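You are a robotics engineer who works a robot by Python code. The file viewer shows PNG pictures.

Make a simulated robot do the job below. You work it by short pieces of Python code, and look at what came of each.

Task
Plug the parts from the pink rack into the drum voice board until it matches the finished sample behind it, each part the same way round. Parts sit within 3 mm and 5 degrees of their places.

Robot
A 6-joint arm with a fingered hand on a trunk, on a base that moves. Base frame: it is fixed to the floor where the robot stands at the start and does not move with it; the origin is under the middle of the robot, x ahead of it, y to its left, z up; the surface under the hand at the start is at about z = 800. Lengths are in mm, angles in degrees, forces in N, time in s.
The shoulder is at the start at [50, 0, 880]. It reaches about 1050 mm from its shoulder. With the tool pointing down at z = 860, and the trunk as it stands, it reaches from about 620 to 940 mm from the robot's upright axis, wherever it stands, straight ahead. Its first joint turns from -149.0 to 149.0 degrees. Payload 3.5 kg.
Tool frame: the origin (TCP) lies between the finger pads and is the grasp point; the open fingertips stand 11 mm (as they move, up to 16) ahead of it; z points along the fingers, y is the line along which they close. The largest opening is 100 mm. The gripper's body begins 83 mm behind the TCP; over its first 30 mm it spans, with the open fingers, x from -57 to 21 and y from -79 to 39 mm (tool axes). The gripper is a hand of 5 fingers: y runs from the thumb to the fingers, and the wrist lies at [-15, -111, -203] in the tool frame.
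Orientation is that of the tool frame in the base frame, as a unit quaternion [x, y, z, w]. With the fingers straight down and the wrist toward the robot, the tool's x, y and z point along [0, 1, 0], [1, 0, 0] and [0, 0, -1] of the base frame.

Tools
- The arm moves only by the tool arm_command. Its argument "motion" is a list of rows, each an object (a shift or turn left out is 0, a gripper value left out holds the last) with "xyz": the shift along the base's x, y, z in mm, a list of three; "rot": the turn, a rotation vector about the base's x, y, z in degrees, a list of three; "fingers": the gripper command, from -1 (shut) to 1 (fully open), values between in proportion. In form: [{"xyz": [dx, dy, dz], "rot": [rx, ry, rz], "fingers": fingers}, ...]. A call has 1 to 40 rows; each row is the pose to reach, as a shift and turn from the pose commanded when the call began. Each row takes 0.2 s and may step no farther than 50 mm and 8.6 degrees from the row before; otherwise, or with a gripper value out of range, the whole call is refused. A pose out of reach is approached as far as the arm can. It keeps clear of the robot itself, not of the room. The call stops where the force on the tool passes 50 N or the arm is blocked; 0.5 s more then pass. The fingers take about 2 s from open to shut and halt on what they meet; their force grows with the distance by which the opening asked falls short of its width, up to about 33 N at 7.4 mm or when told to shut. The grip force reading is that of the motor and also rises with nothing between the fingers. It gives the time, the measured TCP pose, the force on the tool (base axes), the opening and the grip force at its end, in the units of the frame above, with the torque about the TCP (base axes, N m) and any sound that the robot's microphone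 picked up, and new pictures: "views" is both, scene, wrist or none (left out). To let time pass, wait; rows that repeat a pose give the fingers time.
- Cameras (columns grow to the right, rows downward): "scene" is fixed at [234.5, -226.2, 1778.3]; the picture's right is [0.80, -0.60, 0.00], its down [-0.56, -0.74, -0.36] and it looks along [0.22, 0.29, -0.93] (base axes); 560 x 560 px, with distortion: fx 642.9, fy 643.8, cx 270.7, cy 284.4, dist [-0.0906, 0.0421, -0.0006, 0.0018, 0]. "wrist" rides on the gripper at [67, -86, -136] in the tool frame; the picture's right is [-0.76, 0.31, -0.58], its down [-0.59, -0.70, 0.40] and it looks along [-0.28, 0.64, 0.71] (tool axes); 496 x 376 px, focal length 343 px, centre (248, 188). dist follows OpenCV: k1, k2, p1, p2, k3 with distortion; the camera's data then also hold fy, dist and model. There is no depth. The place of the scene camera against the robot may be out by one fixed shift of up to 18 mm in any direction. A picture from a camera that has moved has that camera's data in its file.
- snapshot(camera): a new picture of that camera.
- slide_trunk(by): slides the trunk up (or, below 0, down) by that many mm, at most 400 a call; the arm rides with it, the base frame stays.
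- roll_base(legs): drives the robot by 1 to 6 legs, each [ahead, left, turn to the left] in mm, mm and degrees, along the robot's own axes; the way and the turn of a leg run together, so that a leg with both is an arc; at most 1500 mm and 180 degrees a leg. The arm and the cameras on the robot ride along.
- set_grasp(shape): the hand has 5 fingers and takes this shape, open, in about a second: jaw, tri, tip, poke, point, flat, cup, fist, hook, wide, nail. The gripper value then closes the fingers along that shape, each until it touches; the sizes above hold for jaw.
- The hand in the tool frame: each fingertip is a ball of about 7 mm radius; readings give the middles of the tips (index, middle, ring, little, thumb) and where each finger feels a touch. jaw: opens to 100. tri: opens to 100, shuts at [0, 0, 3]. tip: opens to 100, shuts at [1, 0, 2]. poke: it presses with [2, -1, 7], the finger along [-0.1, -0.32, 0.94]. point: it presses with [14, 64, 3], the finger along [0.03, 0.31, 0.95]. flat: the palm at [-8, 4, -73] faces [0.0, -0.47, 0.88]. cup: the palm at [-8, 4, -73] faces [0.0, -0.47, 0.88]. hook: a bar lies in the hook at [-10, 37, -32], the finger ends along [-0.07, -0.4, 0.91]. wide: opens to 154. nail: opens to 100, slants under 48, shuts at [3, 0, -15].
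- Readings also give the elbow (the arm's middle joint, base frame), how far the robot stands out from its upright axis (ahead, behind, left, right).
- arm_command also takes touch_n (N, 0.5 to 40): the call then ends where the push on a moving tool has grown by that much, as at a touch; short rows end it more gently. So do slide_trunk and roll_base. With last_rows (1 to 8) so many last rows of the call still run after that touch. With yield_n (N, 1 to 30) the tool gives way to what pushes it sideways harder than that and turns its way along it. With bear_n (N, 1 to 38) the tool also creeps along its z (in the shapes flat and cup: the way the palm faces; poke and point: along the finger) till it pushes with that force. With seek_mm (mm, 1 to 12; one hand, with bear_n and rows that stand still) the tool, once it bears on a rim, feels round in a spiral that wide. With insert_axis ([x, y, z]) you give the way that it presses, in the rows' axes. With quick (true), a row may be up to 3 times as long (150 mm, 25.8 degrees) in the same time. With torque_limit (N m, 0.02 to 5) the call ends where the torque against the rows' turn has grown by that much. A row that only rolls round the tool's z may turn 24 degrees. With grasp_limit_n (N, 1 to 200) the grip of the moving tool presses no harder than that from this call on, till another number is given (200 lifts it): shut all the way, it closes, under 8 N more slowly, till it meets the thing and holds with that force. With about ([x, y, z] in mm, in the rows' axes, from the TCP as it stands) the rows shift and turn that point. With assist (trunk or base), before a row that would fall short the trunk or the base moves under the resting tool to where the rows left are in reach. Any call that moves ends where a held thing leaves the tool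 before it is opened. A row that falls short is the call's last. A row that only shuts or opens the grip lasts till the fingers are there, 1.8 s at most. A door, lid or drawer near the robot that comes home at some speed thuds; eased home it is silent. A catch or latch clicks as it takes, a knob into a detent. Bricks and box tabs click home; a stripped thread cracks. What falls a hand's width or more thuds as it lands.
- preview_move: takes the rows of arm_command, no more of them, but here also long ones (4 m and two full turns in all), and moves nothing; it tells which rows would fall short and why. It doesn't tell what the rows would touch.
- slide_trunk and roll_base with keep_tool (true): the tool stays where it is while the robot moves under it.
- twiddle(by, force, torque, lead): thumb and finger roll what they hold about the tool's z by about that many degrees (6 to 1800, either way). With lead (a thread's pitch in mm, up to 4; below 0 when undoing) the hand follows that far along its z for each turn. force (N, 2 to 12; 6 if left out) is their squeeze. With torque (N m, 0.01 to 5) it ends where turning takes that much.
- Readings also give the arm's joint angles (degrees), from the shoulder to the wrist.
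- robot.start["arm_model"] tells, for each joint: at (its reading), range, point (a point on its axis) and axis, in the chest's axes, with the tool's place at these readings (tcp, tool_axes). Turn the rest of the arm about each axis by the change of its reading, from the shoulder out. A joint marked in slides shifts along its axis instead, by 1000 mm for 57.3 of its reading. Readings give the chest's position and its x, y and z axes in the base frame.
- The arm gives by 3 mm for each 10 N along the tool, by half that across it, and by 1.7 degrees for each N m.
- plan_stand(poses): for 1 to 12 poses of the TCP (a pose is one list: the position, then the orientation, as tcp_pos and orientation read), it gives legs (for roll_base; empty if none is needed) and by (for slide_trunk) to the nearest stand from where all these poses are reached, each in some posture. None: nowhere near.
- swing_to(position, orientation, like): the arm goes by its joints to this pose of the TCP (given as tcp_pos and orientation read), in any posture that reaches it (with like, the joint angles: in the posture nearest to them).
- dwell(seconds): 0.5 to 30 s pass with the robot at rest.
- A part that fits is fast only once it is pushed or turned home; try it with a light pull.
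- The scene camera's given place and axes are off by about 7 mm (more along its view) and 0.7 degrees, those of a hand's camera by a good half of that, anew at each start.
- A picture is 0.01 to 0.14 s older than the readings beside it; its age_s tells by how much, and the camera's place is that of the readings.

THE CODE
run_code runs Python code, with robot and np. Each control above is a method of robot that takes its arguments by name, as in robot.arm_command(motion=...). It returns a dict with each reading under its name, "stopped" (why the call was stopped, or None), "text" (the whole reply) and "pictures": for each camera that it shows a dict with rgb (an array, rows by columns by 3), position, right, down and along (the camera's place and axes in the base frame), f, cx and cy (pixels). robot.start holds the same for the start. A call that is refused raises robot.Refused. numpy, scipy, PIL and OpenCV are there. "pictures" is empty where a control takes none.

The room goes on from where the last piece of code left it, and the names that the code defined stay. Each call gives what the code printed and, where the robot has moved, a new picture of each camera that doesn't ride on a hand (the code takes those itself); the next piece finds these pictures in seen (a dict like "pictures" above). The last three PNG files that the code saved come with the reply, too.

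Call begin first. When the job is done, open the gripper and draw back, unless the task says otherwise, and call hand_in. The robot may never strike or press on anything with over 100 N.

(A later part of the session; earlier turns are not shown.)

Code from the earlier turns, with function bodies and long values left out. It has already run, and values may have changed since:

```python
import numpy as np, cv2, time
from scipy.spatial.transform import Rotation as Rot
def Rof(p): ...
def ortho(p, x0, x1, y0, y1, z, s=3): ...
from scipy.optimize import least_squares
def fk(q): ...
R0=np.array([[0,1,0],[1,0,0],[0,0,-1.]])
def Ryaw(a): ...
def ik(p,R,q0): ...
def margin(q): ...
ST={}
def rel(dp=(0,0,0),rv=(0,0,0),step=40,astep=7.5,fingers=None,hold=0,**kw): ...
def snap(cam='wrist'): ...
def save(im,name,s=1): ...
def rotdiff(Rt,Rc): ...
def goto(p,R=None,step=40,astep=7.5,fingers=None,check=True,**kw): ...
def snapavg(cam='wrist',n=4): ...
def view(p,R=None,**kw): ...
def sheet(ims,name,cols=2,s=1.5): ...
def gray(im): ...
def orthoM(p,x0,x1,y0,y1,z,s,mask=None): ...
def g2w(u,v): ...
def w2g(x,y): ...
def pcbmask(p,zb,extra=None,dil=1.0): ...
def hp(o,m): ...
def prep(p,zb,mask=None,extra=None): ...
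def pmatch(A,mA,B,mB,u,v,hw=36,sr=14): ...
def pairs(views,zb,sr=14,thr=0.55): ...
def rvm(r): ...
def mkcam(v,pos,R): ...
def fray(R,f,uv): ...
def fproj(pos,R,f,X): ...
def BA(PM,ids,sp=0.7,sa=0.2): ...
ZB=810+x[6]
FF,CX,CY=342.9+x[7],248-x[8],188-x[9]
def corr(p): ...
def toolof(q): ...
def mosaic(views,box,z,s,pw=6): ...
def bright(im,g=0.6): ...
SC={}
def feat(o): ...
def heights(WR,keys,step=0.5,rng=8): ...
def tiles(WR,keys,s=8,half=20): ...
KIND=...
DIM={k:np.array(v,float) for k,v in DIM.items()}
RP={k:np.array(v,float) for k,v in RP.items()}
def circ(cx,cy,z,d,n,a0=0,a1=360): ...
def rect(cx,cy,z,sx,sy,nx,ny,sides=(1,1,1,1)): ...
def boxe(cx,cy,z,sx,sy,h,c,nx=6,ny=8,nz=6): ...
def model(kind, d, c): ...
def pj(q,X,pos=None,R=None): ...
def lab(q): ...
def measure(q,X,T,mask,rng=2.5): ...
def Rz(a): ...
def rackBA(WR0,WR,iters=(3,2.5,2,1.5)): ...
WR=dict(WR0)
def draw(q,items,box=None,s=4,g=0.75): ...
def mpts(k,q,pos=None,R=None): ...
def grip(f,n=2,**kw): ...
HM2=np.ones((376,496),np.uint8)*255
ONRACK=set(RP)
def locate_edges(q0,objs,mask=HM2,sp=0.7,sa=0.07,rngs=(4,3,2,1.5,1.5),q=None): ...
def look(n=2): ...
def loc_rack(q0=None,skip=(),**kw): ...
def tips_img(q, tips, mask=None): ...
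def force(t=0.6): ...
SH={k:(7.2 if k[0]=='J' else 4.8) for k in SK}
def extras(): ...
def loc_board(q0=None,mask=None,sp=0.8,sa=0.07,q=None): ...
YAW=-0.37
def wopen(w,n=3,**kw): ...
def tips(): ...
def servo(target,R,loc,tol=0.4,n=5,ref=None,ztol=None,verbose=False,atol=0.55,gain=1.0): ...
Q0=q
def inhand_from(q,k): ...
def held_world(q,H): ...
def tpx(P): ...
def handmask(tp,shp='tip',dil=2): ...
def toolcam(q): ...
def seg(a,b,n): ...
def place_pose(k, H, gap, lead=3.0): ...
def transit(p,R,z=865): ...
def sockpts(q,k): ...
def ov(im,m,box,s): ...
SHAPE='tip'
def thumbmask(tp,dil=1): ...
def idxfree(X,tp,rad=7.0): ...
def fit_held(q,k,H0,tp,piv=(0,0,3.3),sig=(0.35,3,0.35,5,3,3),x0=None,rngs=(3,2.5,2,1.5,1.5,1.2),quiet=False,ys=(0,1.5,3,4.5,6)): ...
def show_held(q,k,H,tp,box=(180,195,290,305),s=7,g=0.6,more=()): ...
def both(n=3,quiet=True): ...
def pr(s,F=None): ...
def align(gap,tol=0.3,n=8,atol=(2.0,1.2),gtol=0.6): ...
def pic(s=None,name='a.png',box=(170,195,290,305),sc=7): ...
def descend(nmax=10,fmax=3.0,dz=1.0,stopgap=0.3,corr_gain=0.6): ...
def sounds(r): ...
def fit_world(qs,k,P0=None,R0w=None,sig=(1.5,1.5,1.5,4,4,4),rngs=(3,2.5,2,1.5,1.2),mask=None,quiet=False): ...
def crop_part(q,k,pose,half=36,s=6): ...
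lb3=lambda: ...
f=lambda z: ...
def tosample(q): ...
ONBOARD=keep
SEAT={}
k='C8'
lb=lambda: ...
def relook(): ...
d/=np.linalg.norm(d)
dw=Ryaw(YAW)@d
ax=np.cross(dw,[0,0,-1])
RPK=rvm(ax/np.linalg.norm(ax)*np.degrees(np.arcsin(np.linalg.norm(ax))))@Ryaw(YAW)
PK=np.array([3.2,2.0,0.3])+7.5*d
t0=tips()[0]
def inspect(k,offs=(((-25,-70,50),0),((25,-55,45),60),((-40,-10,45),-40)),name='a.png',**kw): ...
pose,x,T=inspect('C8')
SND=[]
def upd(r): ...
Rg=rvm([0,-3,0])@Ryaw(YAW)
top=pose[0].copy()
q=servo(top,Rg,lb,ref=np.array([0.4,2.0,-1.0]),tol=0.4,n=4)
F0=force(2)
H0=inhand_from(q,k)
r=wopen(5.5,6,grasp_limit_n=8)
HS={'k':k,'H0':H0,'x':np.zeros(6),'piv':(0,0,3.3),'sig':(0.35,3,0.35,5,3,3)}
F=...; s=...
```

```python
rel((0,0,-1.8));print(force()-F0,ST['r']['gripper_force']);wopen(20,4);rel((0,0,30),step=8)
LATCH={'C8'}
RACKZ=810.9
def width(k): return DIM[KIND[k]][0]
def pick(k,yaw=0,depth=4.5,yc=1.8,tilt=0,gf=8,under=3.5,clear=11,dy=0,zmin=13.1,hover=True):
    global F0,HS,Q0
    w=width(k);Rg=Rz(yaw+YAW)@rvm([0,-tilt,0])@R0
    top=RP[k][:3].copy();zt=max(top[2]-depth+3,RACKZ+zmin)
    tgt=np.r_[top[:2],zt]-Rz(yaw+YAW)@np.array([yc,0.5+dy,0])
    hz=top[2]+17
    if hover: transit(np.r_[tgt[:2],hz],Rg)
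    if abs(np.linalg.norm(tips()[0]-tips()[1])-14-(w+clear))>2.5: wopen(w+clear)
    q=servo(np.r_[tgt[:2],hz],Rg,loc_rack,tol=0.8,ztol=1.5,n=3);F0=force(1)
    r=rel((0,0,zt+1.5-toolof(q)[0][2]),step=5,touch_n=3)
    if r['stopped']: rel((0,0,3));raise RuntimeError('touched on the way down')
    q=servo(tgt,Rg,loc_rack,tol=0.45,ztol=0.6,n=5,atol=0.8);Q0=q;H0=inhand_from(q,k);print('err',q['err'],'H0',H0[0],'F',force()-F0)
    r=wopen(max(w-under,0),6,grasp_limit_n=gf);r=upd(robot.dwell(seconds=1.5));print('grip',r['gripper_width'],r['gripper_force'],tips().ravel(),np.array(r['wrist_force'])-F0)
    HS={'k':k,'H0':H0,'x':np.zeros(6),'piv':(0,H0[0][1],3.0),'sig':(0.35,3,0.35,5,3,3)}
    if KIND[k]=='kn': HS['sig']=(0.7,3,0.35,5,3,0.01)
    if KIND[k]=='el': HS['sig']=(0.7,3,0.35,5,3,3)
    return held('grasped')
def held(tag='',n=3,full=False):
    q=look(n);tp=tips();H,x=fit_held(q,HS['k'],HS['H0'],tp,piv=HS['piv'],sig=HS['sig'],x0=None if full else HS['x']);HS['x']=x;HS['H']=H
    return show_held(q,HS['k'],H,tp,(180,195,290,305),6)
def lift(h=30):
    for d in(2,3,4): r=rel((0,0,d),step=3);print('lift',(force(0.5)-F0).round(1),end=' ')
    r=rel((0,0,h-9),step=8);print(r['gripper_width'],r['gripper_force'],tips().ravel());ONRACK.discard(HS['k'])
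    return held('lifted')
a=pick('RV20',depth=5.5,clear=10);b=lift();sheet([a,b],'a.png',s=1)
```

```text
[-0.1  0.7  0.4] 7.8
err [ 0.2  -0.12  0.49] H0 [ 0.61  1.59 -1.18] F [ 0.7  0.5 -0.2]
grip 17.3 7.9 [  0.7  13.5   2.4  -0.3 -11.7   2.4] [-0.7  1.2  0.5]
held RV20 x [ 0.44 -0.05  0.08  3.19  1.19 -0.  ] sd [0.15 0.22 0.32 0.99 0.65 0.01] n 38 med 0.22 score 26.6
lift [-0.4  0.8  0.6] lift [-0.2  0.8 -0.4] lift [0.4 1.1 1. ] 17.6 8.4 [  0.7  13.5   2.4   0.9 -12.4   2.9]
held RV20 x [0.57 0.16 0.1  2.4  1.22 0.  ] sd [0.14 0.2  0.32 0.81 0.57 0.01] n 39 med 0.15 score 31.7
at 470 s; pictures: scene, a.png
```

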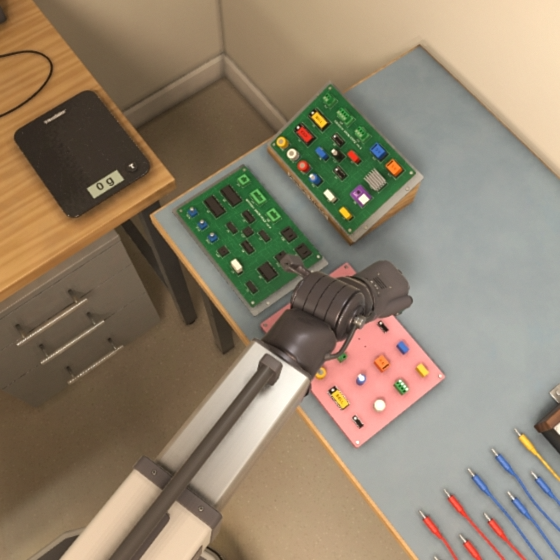

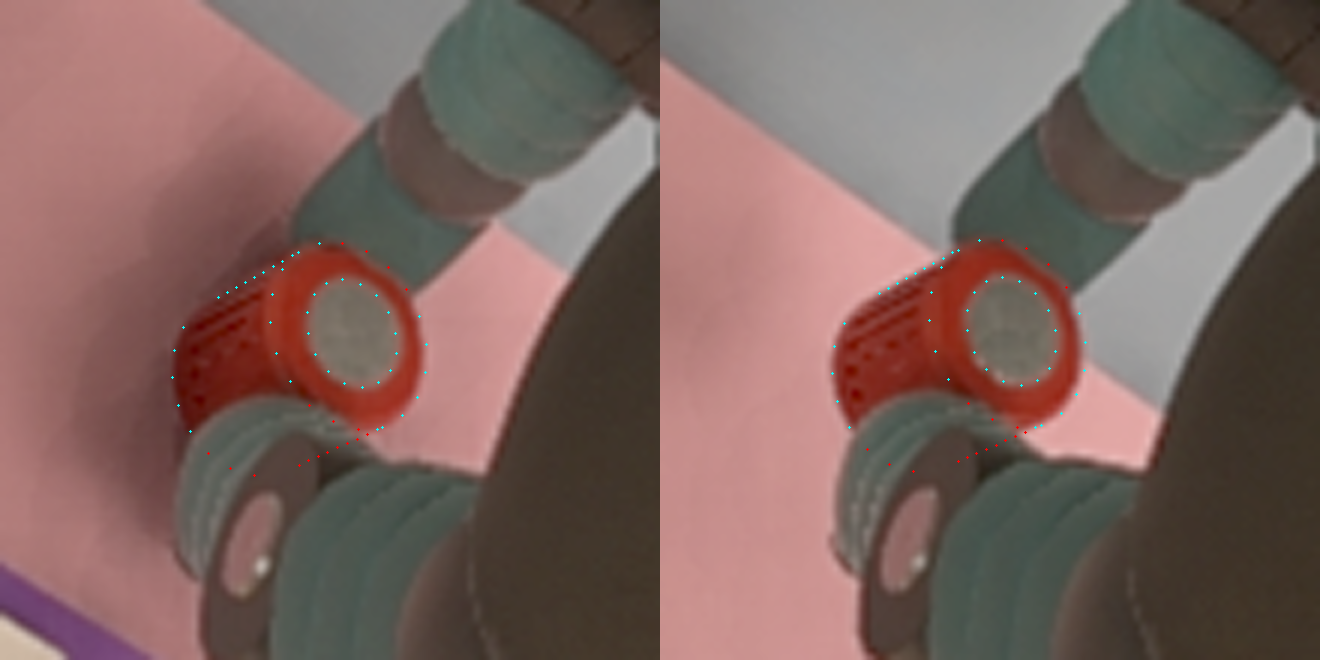

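```python
LEAD={'kn':0.0,'t2':5.,'t3':5.,'t4':5.}
def both(n=2,quiet=True):
    k=HS['k'];q0=look(n);tp=tips()
    H,x=fit_held(q0,k,HS['H0'],tp,piv=HS['piv'],sig=HS['sig'],x0=HS['x'],quiet=quiet);HS['x']=x;HS['H']=H
    m=HM2.copy();d=DIM[KIND[k]];sx,sy=(d[0],d[0]) if KIND[k] in('el','kn') else d[:2]
    Cn=np.array([[i*(sx/2+2),j*(sy/2+2),z] for i in(-1,1) for j in(-1,1) for z in(4,-d[2]-6)])@H[1].T+H[0]
    cv2.fillConvexPoly(m,cv2.convexHull(tpx(Cn).round().astype(np.int32)),0)
    if SHAPE!='tip': m&=handmask(tp,SHAPE,4)
    q=loc_board(q0,m);P,R=held_world(q,H);h=d[2]
    pin=P+R@np.array([0,0,-h-LEAD.get(KIND[k],3.0)]);bot=P+R@np.array([0,0,-h])
    s=dict(q=q,tp=tp,H=H,e=pin[:2]-SC[k],gap=bot[2]-ZB-SH[k],rv=rotdiff(R,Rz(YAW)),pin=pin,x=x)
    if KIND[k]=='kn': s['rv']=np.r_[np.degrees(np.cross([0,0,1.],R[:,2]))[:2],0]
    HS['s']=s;return s
def pr(s,F=None): print('e',s['e'].round(1),'gap %.1f'%s['gap'],'ang',s['rv'].round(1),'x',s['x'].round(1),'' if F is None else 'F %s'%F.round(1))
def align(gap,tol=0.3,n=8,atol=(1.8,1.2),gtol=0.7,verbose=False):
    for i in range(n+1):
        s=both();rv=-s['rv'].copy()
        if verbose: pr(s)
        if np.linalg.norm(rv[:2])<atol[0] and abs(rv[2])<atol[1]: rv[:]=0
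        if (np.linalg.norm(s['e'])<tol and abs(s['gap']-gap)<gtol and not rv.any()) or i==n:
            if not verbose: pr(s)
            return s
        tw,Rt=toolof(s['q']);e=np.r_[-s['e'],gap-s['gap']]
        if np.linalg.norm(e)<1.5: e*=0.8
        rv*=0.8;a=s['pin']-tw;rel(e+a-rvm(rv)@a,rv,step=6)
def carry(gap):
    k=HS['k'];T_,Rt_,ref=place_pose(k,HS['H'],gap+8,LEAD.get(KIND[k],3.0))
    if KIND[k]=='kn':
        up=R0@HS['H'][1][:,2];Rt_=rvm(np.degrees(np.cross(up,[0,0,1.])))@R0
    transit(T_-Rt_@ref,Rt_);align(gap+3,tol=0.8,n=2,gtol=1.5);return align(gap)
def descend(nmax=12,fmax=2.8,dz=1.0,stopgap=0.4,corr_gain=0.6,ingap=None):
    global F0
    s=HS['s'];F0=force(1.5);n0=len(SND)
    for i in range(nmax):
        g=corr_gain if s['gap']>(ingap or 2.5) else 0.3
        rel(np.r_[np.clip(-g*s['e'],-0.5,0.5),-dz]);F=force(0.8)-F0;s=both();pr(s,F);s['F']=F
        if F[2]>fmax or s['gap']<stopgap or len(SND)>n0: break
    return s
def push(fmax=5.5,nmax=5,dz=0.8):
    k=HS['k'];n0=len(SND)
    for i in range(nmax):
        rel((0,0,-dz));F=force(0.8)-F0;s=both();pr(s,F);s['F']=F
        if len(SND)>n0 or F[2]>fmax or s['gap']<-2: break
    return len(SND)>n0
n0=len(SND);s=carry(10);a=pic(name=None);s=descend(ingap=7);b=pic(name=None);sheet([a,b],'a.png',s=0.8)
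```

```text
e [-0.   0.2] gap 13.0 ang [0.4 0.3 0. ] x [0.7 0.9 0.1 4.3 1.7 0. ] 
e [ 0.2 -0.2] gap 10.0 ang [-0.1 -0.8  0. ] x [0.9 0.5 0.  3.2 1.2 0. ] 
e [-0.6  0.6] gap 8.7 ang [-1.3 -0.8  0. ] x [1.1 0.5 0.1 3.2 0.1 0. ] F [-1.1 -0.8  0.3]
e [-0.4  0. ] gap 7.4 ang [ 1.  -0.3  0. ] x [1.3 0.4 0.1 3.7 2.3 0. ] F [-0.8 -1.1  0. ]
e [-0.5  0.1] gap 6.2 ang [1.3 0.3 0. ] x [1.1 0.4 0.1 4.3 2.6 0. ] F [ 0.3 -0.9  0.7]
e [-0.3  0.2] gap 4.9 ang [0.4 0.2 0. ] x [1.  0.4 0.1 4.3 1.8 0. ] F [ 0.4 -1.2  0.9]
e [-0.3  0.2] gap 4.6 ang [3.2 1.3 0. ] x [1.1 0.5 0.1 5.3 4.5 0. ] F [ 0.4 -0.7 -0.3]
e [-0.1  0.1] gap 3.2 ang [1.7 0.5 0. ] x [1.1 0.4 0.1 4.6 3.1 0. ] F [-0.1 -2.1 -0.3]
e [-0.2  0.2] gap 1.9 ang [ 0.7 -0.8  0. ] x [1.  0.2 0.2 3.3 2.1 0. ] F [-0.9 -0.8  0.9]
e [-0.1  0.1] gap 1.9 ang [ 0.6 -1.   0. ] x [1.  0.2 0.2 3.1 2.  0. ] F [-0.6 -1.1  0.5]
e [-0.2  0.3] gap 0.9 ang [ 0.2 -0.9  0. ] x [1.  0.1 0.2 3.1 1.5 0. ] F [-0.3 -0.6  1.2]
e [0.1 0.1] gap -0.2 ang [0.9 0.3 0. ] x [1.  0.1 0.2 4.2 2.2 0. ] F [-0.8 -1.8  1. ]
at 503 s; pictures: scene, a.png
```

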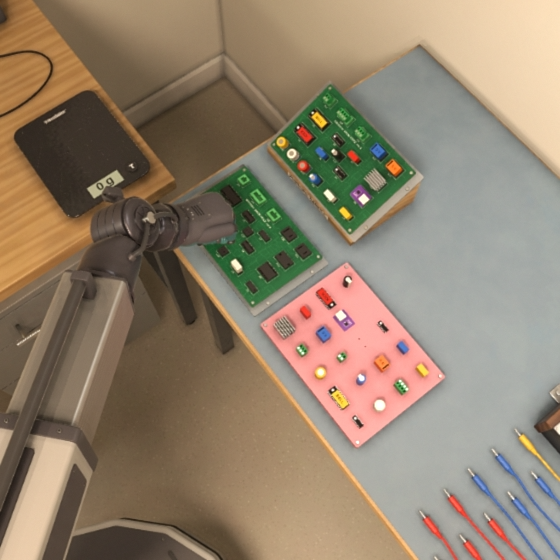

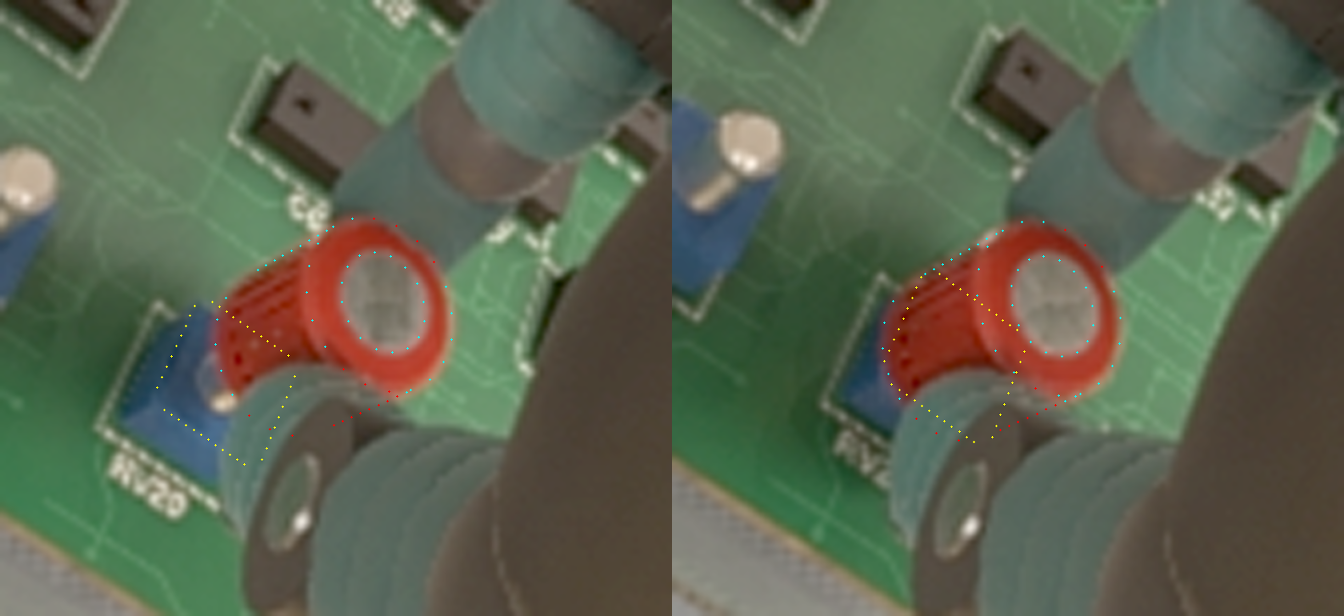

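```python
ok=push(7,6);print(ok)
```

```text
e [ 0.4 -0.1] gap -0.9 ang [ 2.  -0.1  0. ] x [1.1 0.9 0.2 3.9 3.4 0. ] F [ 0.2 -0.4  1.9]
***  505.0 heard: snap
e [ 0.7 -0.3] gap -1.5 ang [0.7 0.1 0. ] x [0.9 1.3 0.1 4.1 2.1 0. ] F [-0.1 -1.7  1.7]
True
at 506 s; pictures: scene
```

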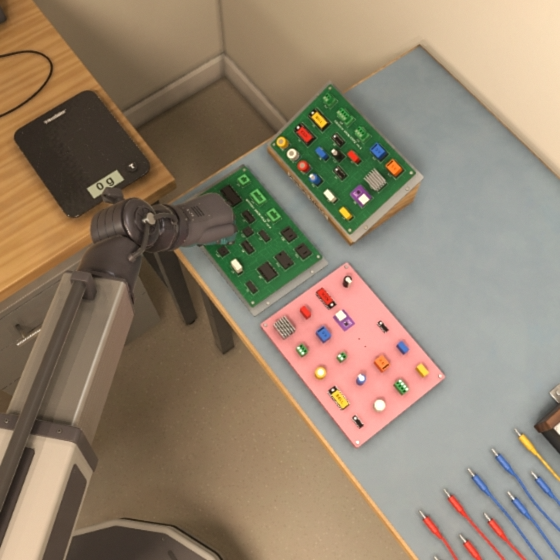

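```python
def release(extra=9,shift=0,up=28,back=0.8):
    k=HS['k'];rel((0,0,back));w=width(k)+extra
    if shift: 
        v=ST['R']@np.array([0,shift,0]);v[2]=0;rows=[{'xyz':[float(a) for a in v*s],'fingers':w/50-1} for s in(0.2,0.6,1,1,1)];upd(robot.arm_command(motion=rows))
    else: wopen(w,4)
    print('open',ST['r']['gripper_width'],tips().ravel(),ST['r'].get('touch'),(force()-F0).round(1))
    r=rel((0,0,up),step=8);ONBOARD[k]=None
release();LATCH.add('RV20')
pose,x,T=inspect('RV20',offs=(((-25,-60,52),0),((25,-45,50),45)),name=None,sig=(1.5,1.5,1.5,4,4,0.01))
a=pick('K10',depth=5,clear=10);b=lift();sheet(T,'b.png',s=1);sheet([a,b],'a.png',s=0.8)
```

```text
open 19.5 [  1.7  15.4   2.6   0.4 -13.7   1.9] [[0.9, 8.2, 2.6], None, None, None, None] [ 1.6 -0.7  0.1]
placed RV20 offset [-0.03  0.1   0.16] turn [-0.5  0.8  0. ] sd [0.1 0.1 0.2 0.4 0.5 0. ] 122 0.27
err [ 0.36  0.01 -0.59] H0 [ 0.48  1.44 -2.04] F [-0.7  0.   0. ]
grip 19.5 7.7 [ 0.6 16.1  3.4 -0.1 -9.1  1.9] [-3.1 -0.1 -0.7]
held K10 x [-0.03  3.15 -0.11  6.88  0.62 -0.13] sd [0.12 0.21 0.28 0.67 0.37 0.47] n 68 med 0.16 score 47.2
lift [-3.8  1.1 -1.4] lift [-0.9 -0.3 -0.1] lift [-1.   0.6 -0.5] 19.2 8.0 [ 0.9 17.1  3.3 -1.  -7.9  2.8]
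held K10 x [-0.18  4.54 -0.15  6.13  0.18 -0.36] sd [0.11 0.19 0.27 0.53 0.31 0.37] n 79 med 0.15 score 64.2
at 533 s; pictures: scene, b.png, a.png
```

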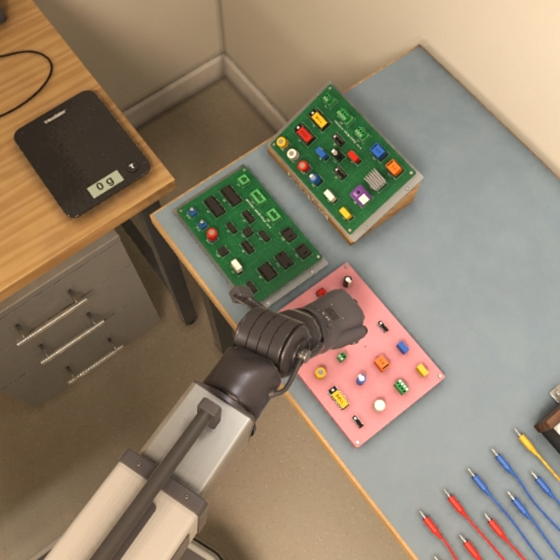

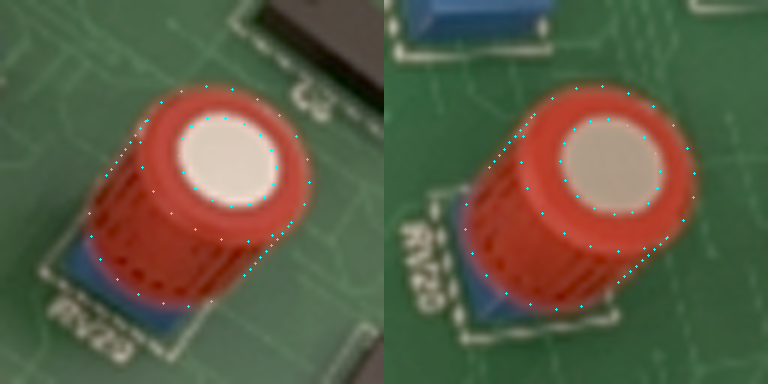

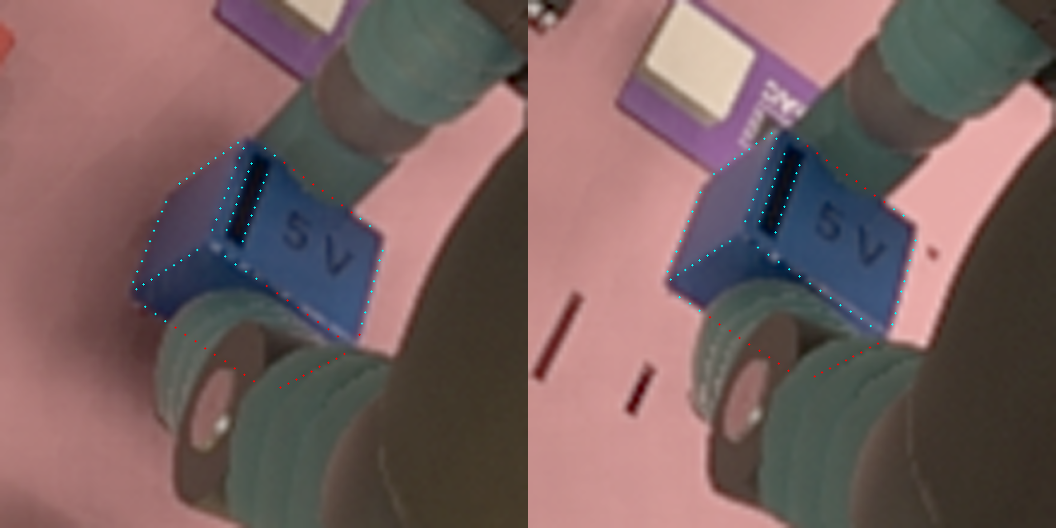

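```python
def gapw(): t=tips();return np.linalg.norm(t[0]-t[1])-14
def wopen_full(w):
    for i in range(4):
        r=wopen(w,4)
        if gapw()>w-2.0 and not r.get('touch'): break
    return r
def release(extra=10,shift=0,up=28,back=0.8):
    k=HS['k'];rel((0,0,back));w=width(k)+extra
    if shift: 
        v=ST['R']@np.array([0,shift,0]);v[2]=0;rows=[{'xyz':[float(a) for a in v*s],'fingers':w/50-1} for s in(0,0.3,0.6,1,1)];upd(robot.arm_command(motion=rows))
    wopen_full(w)
    print('open',ST['r']['gripper_width'],tips().ravel(),ST['r'].get('touch'),(force()-F0).round(1))
    r=rel((0,0,up),step=8);ONBOARD[k]=None
n0=len(SND);s=carry(6);s=descend();b=pic(sc=5)
if len(SND)==n0 and s['gap']<1: push(6,5)
```

```text
e [0.  0.5] gap 9.6 ang [1.1 0.5 0.1] x [-0.   4.3 -0.3  6.7  0.9 -0. ] 
e [0.1 0.2] gap 5.8 ang [1.1 0.  0.2] x [-0.   4.4 -0.2  6.2  0.9 -0.1] 
e [-0.1 -0.2] gap 3.9 ang [1.2 0.  0.3] x [-0.   4.4 -0.2  6.2  0.9 -0.2] F [0.8 0.4 1.2]
e [0.1 0.1] gap 3.7 ang [1.4 0.3 0. ] x [ 0.   4.3 -0.3  6.5  1.2  0.1] F [ 1.1  0.9 -0.6]
e [-0.2 -0.4] gap 2.5 ang [1.4 0.1 0.2] x [ 0.   4.4 -0.2  6.3  1.2 -0.1] F [1.  0.7 1.5]
e [ 0.2 -0.1] gap 1.3 ang [ 1.3 -0.2 -0. ] x [ 0.1  4.4 -0.3  6.   1.1  0.1] F [0.5 0.4 0.3]
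e [0.4 0.1] gap 0.0 ang [ 1.  -0.5  1.2] x [-0.5  4.8 -0.3  5.8  0.9 -1.1] F [1.5 2.3 0.3]
e [ 0.2 -0.1] gap -0.5 ang [ 1.1 -0.5  0.4] x [-0.4  4.7 -0.3  5.7  0.9 -0.4] F [1.5 0.4 0. ]
e [0.5 0.1] gap -0.8 ang [ 1.1 -0.6  0.5] x [-0.4  4.8 -0.4  5.7  0.9 -0.4] F [ 1.  -0.8  2.2]
e [0.5 0.1] gap -0.8 ang [ 1.1 -0.6  0.7] x [-0.5  4.8 -0.4  5.7  1.  -0.6] F [1.7 1.1 3.2]
***  554.4 heard: snap
e [0.8 0. ] gap -0.8 ang [ 1.2 -1.1  0.9] x [-0.3  5.3 -0.4  5.3  1.1 -0.7] F [1.7 1.1 4.5]
at 556 s; pictures: scene, a.png
```

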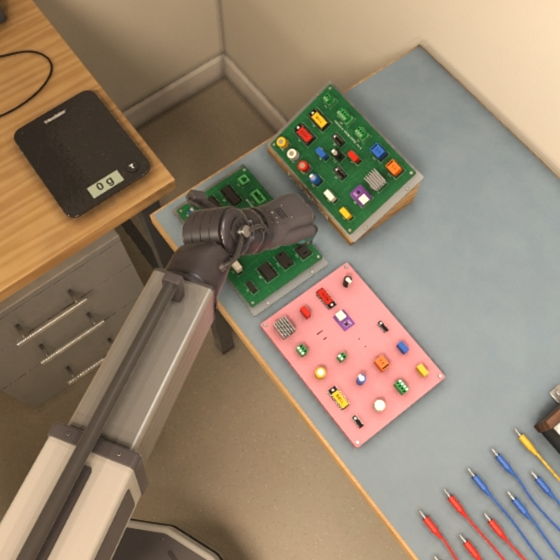

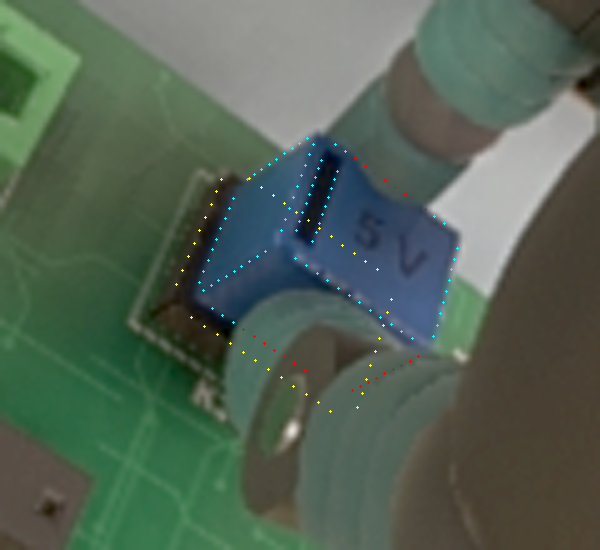

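```python
release();LATCH.add('K10')
pose,x,T=inspect('K10',offs=(((-25,-55,52),0),((-5,-45,50),45)),name='b.png')
transit([555,-95,860],Ryaw(0))
upd(robot.set_grasp(shape='nail'));SHAPE='nail';wopen_full(18);print(tips())
def lr():
    q=look(2);return loc_rack(q,mask=HM2&handmask(tips(),SHAPE,4))
k='U3';NP=np.array([3.0,0,-6.0])
q=servo(np.r_[RP[k][:2],RACKZ+14],Ryaw(YAW),lr,ref=NP,tol=0.8,n=3)
F0=force(1.5)
q=servo(np.r_[RP[k][:2],RACKZ+4],Ryaw(YAW),lr,ref=NP,tol=0.4,n=4,verbose=True)
for i in range(8):
    tw,Rt=toolof(q);e=RP[k][:2]-(tw+Rt@NP)[:2]
    rel(np.r_[0.6*e,-1]);F=force(0.8)-F0;tch=ST['r'].get('touch');q=lr();tw,Rt=toolof(q);print(tw+Rt@NP-np.r_[RP[k][:2],RACKZ],F,tch,tips().ravel())
    if F[2]>2.5: break
save(draw(q,[(mpts(k,q)[0],(0,255,255))],(170,160,330,340),5,0.6),'a.png')
```

```text
open 24.8 [ -0.3  18.9   4.4   0.2 -20.5   1.9] [[0.3, 12.4, 0.3], None, None, None, None] [1.5 0.4 0.4]
placed K10 offset [-0.23  0.01  0.37] turn [-0.3 -0.   0.6] sd [0.1 0.  0.1 0.4 0.3 0.3] 189 0.17
[[  3.3  16.9 -13.6]
 [  2.9 -16.4 -14.6]]
servo [-0.01  0.23 -9.26] [ 0.31  0.01 -0.44] 160 0.21
servo [-0.11 -0.33 -0.02] [ 0.34 -0.04 -0.43] 157 0.21
servo [ 0.14  0.2  -0.05] [ 0.1  -0.44  0.06] 155 0.21
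[-0.15 -0.21  4.04] [0.4 0.  0.7] None [  3.3  16.9 -13.6   2.9 -16.4 -14.6]
[0.03 0.34 2.29] [-0.9 -0.8  0.4] None [  3.3  16.9 -13.6   2.9 -16.4 -14.6]
[-0.27 -0.24  1.19] [-0.2 -0.3  0.6] None [  3.3  16.9 -13.6   2.9 -16.4 -14.6]
[-0.83  0.91  0.18] [0.3 0.  0.6] None [  3.3  16.9 -13.6   2.9 -16.4 -14.6]
[0.41 0.54 0.02] [-0.5 -1.   0. ] None [  3.3  16.9 -13.6   2.9 -16.4 -14.6]
[-0.05  0.06 -0.19] [0.2 0.9 1.5] [[5.1, 15.0, -5.5], None, None, None, None] [  2.7  16.4 -14.7   2.9 -16.4 -14.6]
[ 0.1   0.06 -0.28] [-0.9 -1.2  5. ] [[5.9, 14.8, -6.0], None, None, None, None] [  3.1  15.5 -13.8   2.9 -16.4 -14.6]
at 592 s; pictures: scene, b.png, a.png
```

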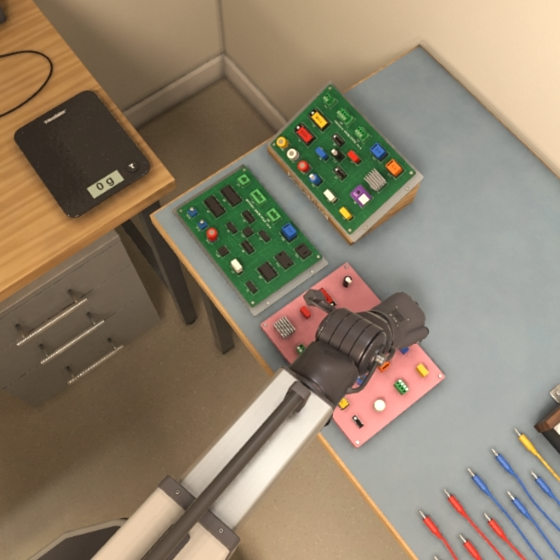

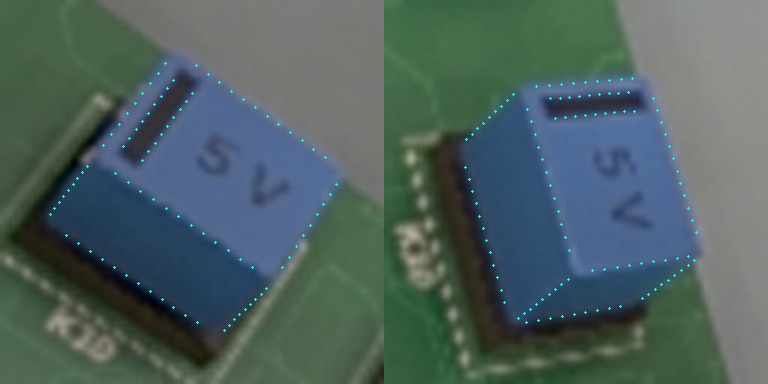

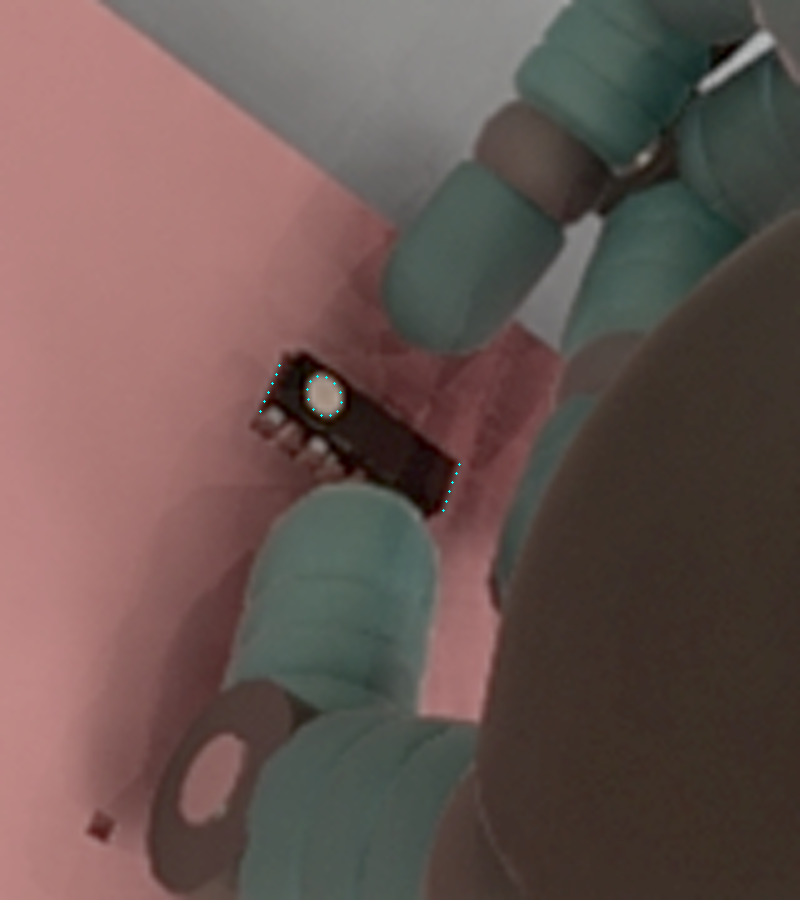

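```python
Q0=q;H0=inhand_from(q,k);print(H0[0])
r=upd(robot.arm_command(motion=[{'fingers':-1}]*6,grasp_limit_n=5,bear_n=3));print(r['text'])
r=upd(robot.dwell(seconds=1.5));print(r['gripper_width'],r['gripper_force'],tips().ravel(),r.get('touch'),np.array(r['wrist_force'])-F0)
q=lr();print(toolof(q)[0]-toolof(Q0)[0])
save(draw(q,[(mpts(k,q)[0],(0,255,255))],(190,190,300,310),7,0.5),'a.png')
```

```text
[  2.93  -0.09 -10.29]
time_s: 594.3
tcp_pos: [555.7, -95.5, 804.5]
orientation: [0.709, 0.705, -0.001, 0.0]
wrist_force: [-0.7, -0.1, 3.7]
mean force: [-0.66, -0.37, 3.19]
moment: [-0.03, 0.0, 0.0]
gripper_width: 1.3
gripper_force: 5.2
shape: nail
fingertips: [[4.3, 7.2, -16.5], [-7.7, -15.0, -47.5], [-22.4, -17.7, -52.5], [-32.4, -17.4, -59.9], [3.3, -10.3, -16.0]]
touch: [[2.4, 4.4, -9.7], -, -, -, [1.2, -4.3, -10.0]]
joint angles: [-13.2, 74.7, 0.0, 9.0, -12.6, -39.4, 20.6]
elbow: [353.9, -129.4, 1040.1]
joints allow a turn about the tool's z of: [120.0, -130.0]
trunk travel left (down, up): [-671.0, 39.0]
robot x, y, heading: [-204.2, -249.7, -0.2]
stands out: [810.0, 310.0, 310.0, 310.0]
chest position: [-204.1, -248.4, 1175.9]
chest axes: [[1.0, -0.003, 0.0008], [0.003, 1.0, -0.0009], [-0.0008, 0.0009, 1.0]]
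1.3 5.5 [  4.3   7.2 -16.5   3.3 -10.3 -16. ] [[2.1, 4.2, -10.7], None, None, None, [1.4, -4.2, -9.7]] [-1.9 -0.4  3.3]
[-0.11 -0.07 -0.83]
at 596 s; pictures: scene, a.png
```

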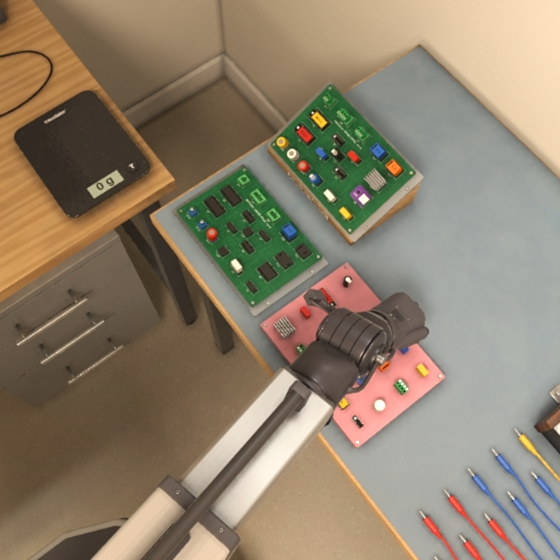

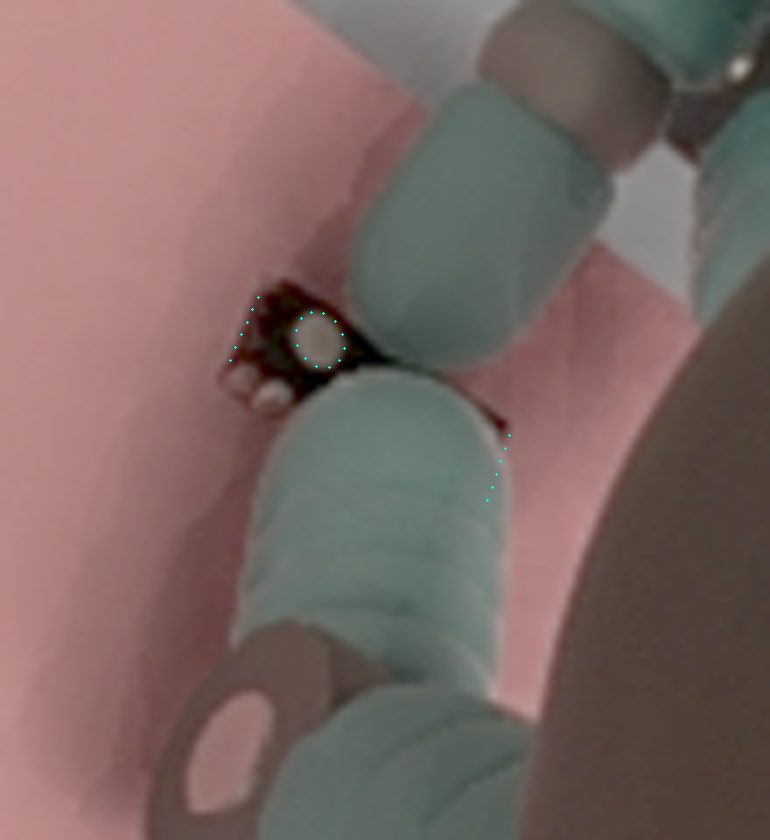

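```python
Q1=q;H0=inhand_from(q,k);print(H0[0])
for d in(2,2,3,4): r=rel((0,0,d),step=3);print((force(0.5)-F0).round(1),ST['r']['gripper_force'],tips().ravel(),ST['r'].get('touch'))
r=rel((0,0,15),step=8)
q=look(5);print(tips().ravel(),ST['r'].get('touch'))
save(draw(toolcam(q),[(mpts(k,toolcam(q),*H0)[0],(0,255,255))],(205,215,285,285),11,0.5),'a.png')
```

```text
[  2.99  -0.03 -11.12]
[-0.4 -0.4  0.3] 5.5 [  4.3   7.2 -16.5   3.3 -10.3 -16. ] [[1.8, 3.8, -10.4], None, None, None, [0.2, -4.0, -9.3]]
[-0.9 -0.1  0.4] 5.3 [  4.3   7.2 -16.5   3.3 -10.3 -16. ] [[0.2, 4.4, -10.6], None, None, None, [-0.6, -4.5, -8.9]]
[-0.4 -0.3  0. ] 4.6 [  4.3   7.2 -16.5   3.3 -10.3 -16. ] [[0.3, 4.9, -9.8], None, None, None, [0.1, -4.3, -9.0]]
[-0.2 -0.4 -0.2] 5.2 [  4.2   7.  -15.7   3.7  -8.3 -16.4] [[0.8, 4.7, -9.3], None, None, None, [-1.0, -3.6, -8.0]]
[  4.3   6.9 -15.5   3.7  -8.3 -16.4] [[-0.3, 5.1, -8.2], None, None, None, [-0.2, -4.2, -7.5]]
at 602 s; pictures: scene, a.png
```

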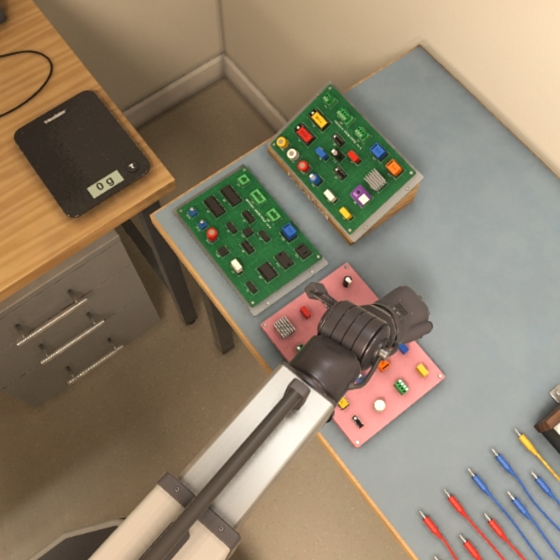

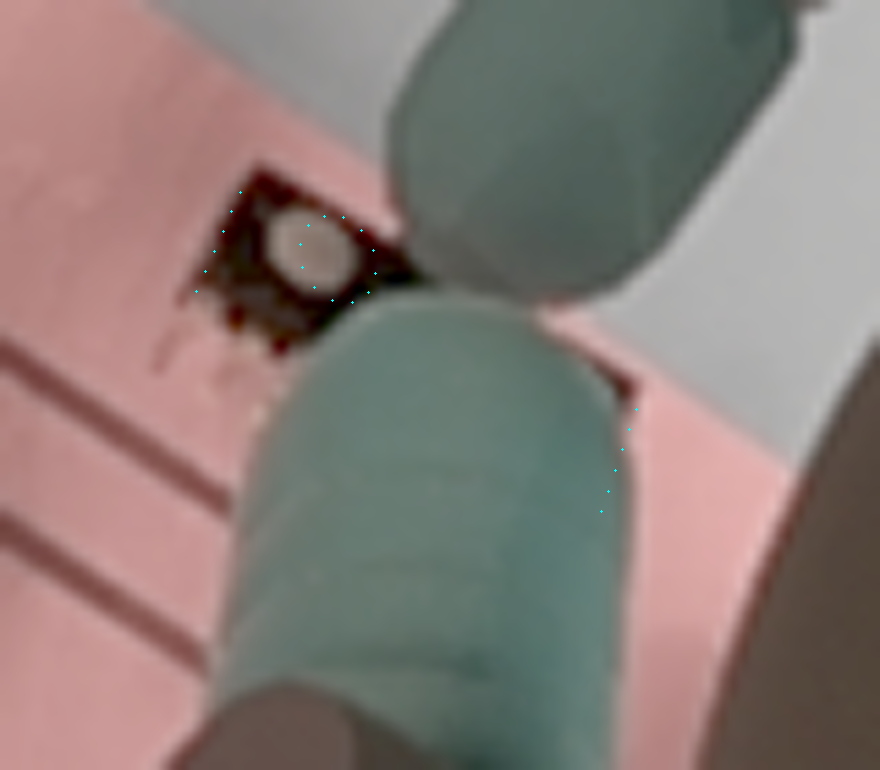

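```python
rel((0,0,-14),step=4);q=look(8);print(tips().ravel(),ST['r'].get('touch'),ST['r']['gripper_force'])
L=cv2.resize(q['rgb'][222:262,212:272],None,fx=20,fy=20,interpolation=cv2.INTER_LANCZOS4)
save(bright(L,0.55),'a.png')
# reference: the twin chip in the rack, seen close
T=[draw(WR[i],[],(lambda u:(int(u[0])-25,int(u[1])-20,int(u[0])+25,int(u[1])+20))(pj(WR[i],RP['U4'][None,:3])[0]),12,0.6) for i in(0,22)]+[draw(Q0,[],(215,222,265,262),12,0.6)]
sheet(T,'b.png',cols=3,s=1)
```

```text
[  4.3   6.9 -15.5   3.2  -9.7 -15.6] [[-0.1, 4.3, -8.1], None, None, None, [-1.8, -4.0, -7.8]] 5.1
at 604 s; pictures: scene, a.png, b.png
```

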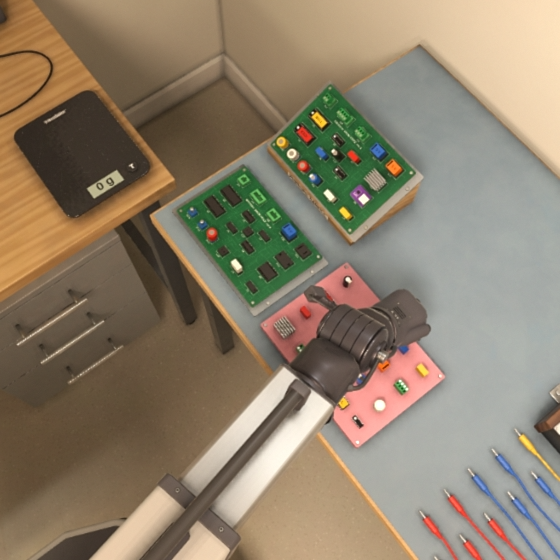

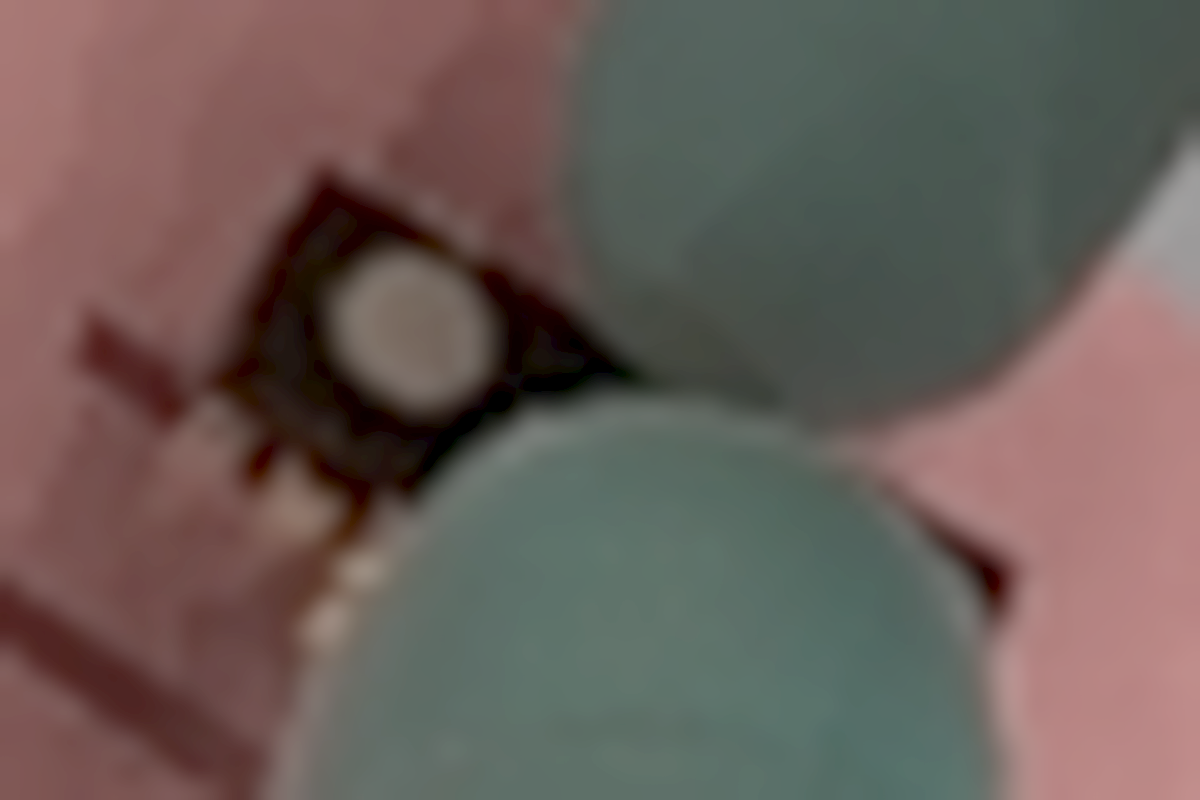

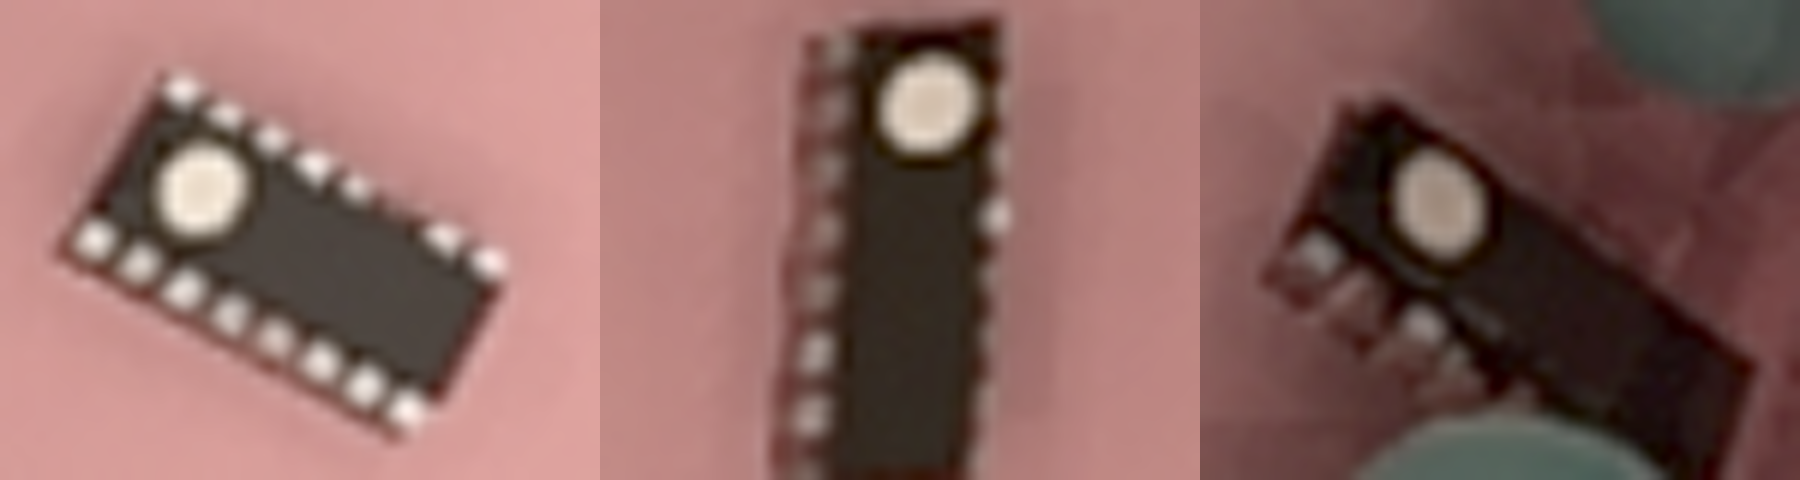

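```python
def cp(u,v,o=(215,222),s=12): return (o[0]+u/s-0.5,o[1]+v/s-0.5)
def bk(q,uv,z):
    d=Rof(q)@np.array([(uv[0]-CX)/FF,(uv[1]-CY)/FF,1]);return q['position']+d*(z-q['position'][2])/d[2]
for nm,uv,z in[('far left',cp(187,97),814.9),('far right',cp(557,368),814.9),('dot',cp(240,205),815),('sh1',cp(118,250),813.4),('sh3',cp(222,325),813.4),('slot end',cp(65,275),810.9),('far sh1',cp(158,100),813.4)]:
    print(nm,Rz(YAW).T@(bk(Q0,uv,z)-RP['U3'][:3]))
T=[]
for kk,half in(('U4',(8,14)),('U1',(12,21))):
    x0,y0=RP[kk][:2]
    for i in(0,22,23):
        o=ortho(WR[i],x0-12,x0+12,y0-21,y0+21,814,12);o=bright(o,0.6).copy()
        for a in range(-10,11,2): cv2.line(o,(0,144+a*12),(8 if a else 20,144+a*12),(0,255,255),1)
        for a in range(-20,21,2): cv2.line(o,(252+a*12,0),(252+a*12,8 if a else 20),(0,255,255),1)
        T.append(o)
sheet(T,'a.png',cols=3,s=1)
```

```text
far left [ 2.85  9.84 -0.01]
far right [ 2.65 -9.5  -0.01]
dot [0.15 6.05 0.09]
sh1 [-3.66  9.32 -1.51]
sh3 [-3.74  4.12 -1.51]
slot end [-4.38  9.92 -4.01]
far sh1 [ 2.96 10.32 -1.51]
at 604 s; pictures: a.png
```

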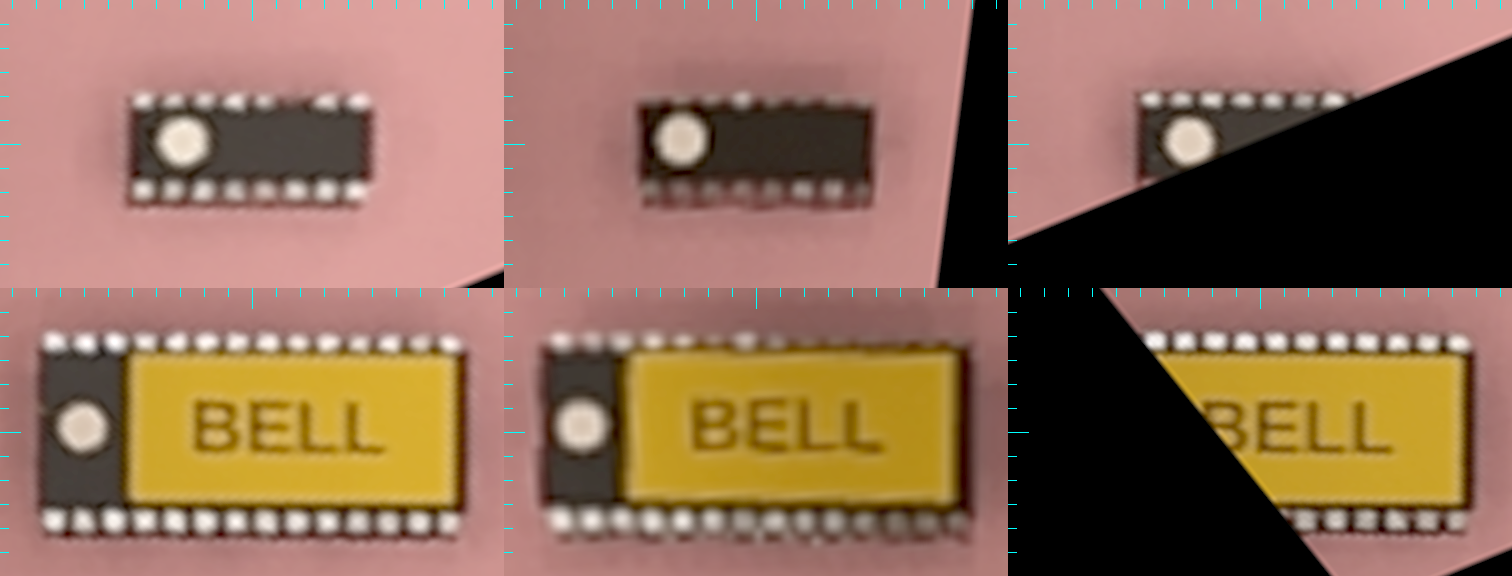

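```python
def fit_pts(M,U,H0,piv,sig,w=None):
    M=np.array(M,float);U=np.array(U,float);piv=np.array(piv,float);w=np.ones(len(M)) if w is None else np.array(w,float)
    pose=lambda x:(piv+x[:3]+rvm(x[3:])@(H0[0]-piv),rvm(x[3:])@H0[1])
    def f(x):
        P,R=pose(x);return np.r_[((tpx(M@R.T+P)-U)*w[:,None]).ravel()/0.4,x/np.array(sig)]
    s=least_squares(f,np.zeros(6));print('x',s.x,'sd',np.sqrt(np.diag(np.linalg.inv(s.jac.T@s.jac))),'res',(s.fun[:-6]*0.4).round(1));return pose(s.x),s.x
c2=lambda u,v:cp(u,v,(212,222),20)
M=[(2.85,9.84,0),(2.7,-9.5,0),(0.1,6.05,0.09),(-3.7,9.1,-1.5),(-3.7,6.5,-1.5),(-3.7,4.0,-1.5)]
U=[c2(322,165),c2(1018,570),c2(412,330),c2(212,415),c2(285,475),c2(372,525)]
H,x=fit_pts(M,U,H0,(0,0,-9),(0.5,1,0.8,20,20,10),[1,1,2,.7,.7,.5])
def chipwire(kind='dip',L=7.5):
    a,b,px,n=(3.0,9.7,3.81,8) if kind=='dip' else (6.9,17.7,7.62,14)
    E=rect(0,0,0,2*a,2*b,4,8)+rect(0,0,-3.6,2*a,2*b,4,8,(0,1,1,0))+[seg((-px,(i-(n-1)/2)*2.54,-1.2),(-px,(i-(n-1)/2)*2.54,-L-0.8),4) for i in range(n)]
    return np.vstack([e[0] for e in E])
save(draw(toolcam(q),[(chipwire()@H[1].T+H[0],(0,255,255))],(205,215,285,275),14,0.55),'a.png')
```

```text
x [  0.16   0.24   0.26  -5.29 -16.34   3.96] sd [0.29 0.43 0.57 6.38 3.5  2.14] res [-0.1 -0.3  0.1  0.2 -0.3  0.  -0.1  0.1  0.7 -0.   0.6  0.1]
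at 604 s; pictures: a.png
```

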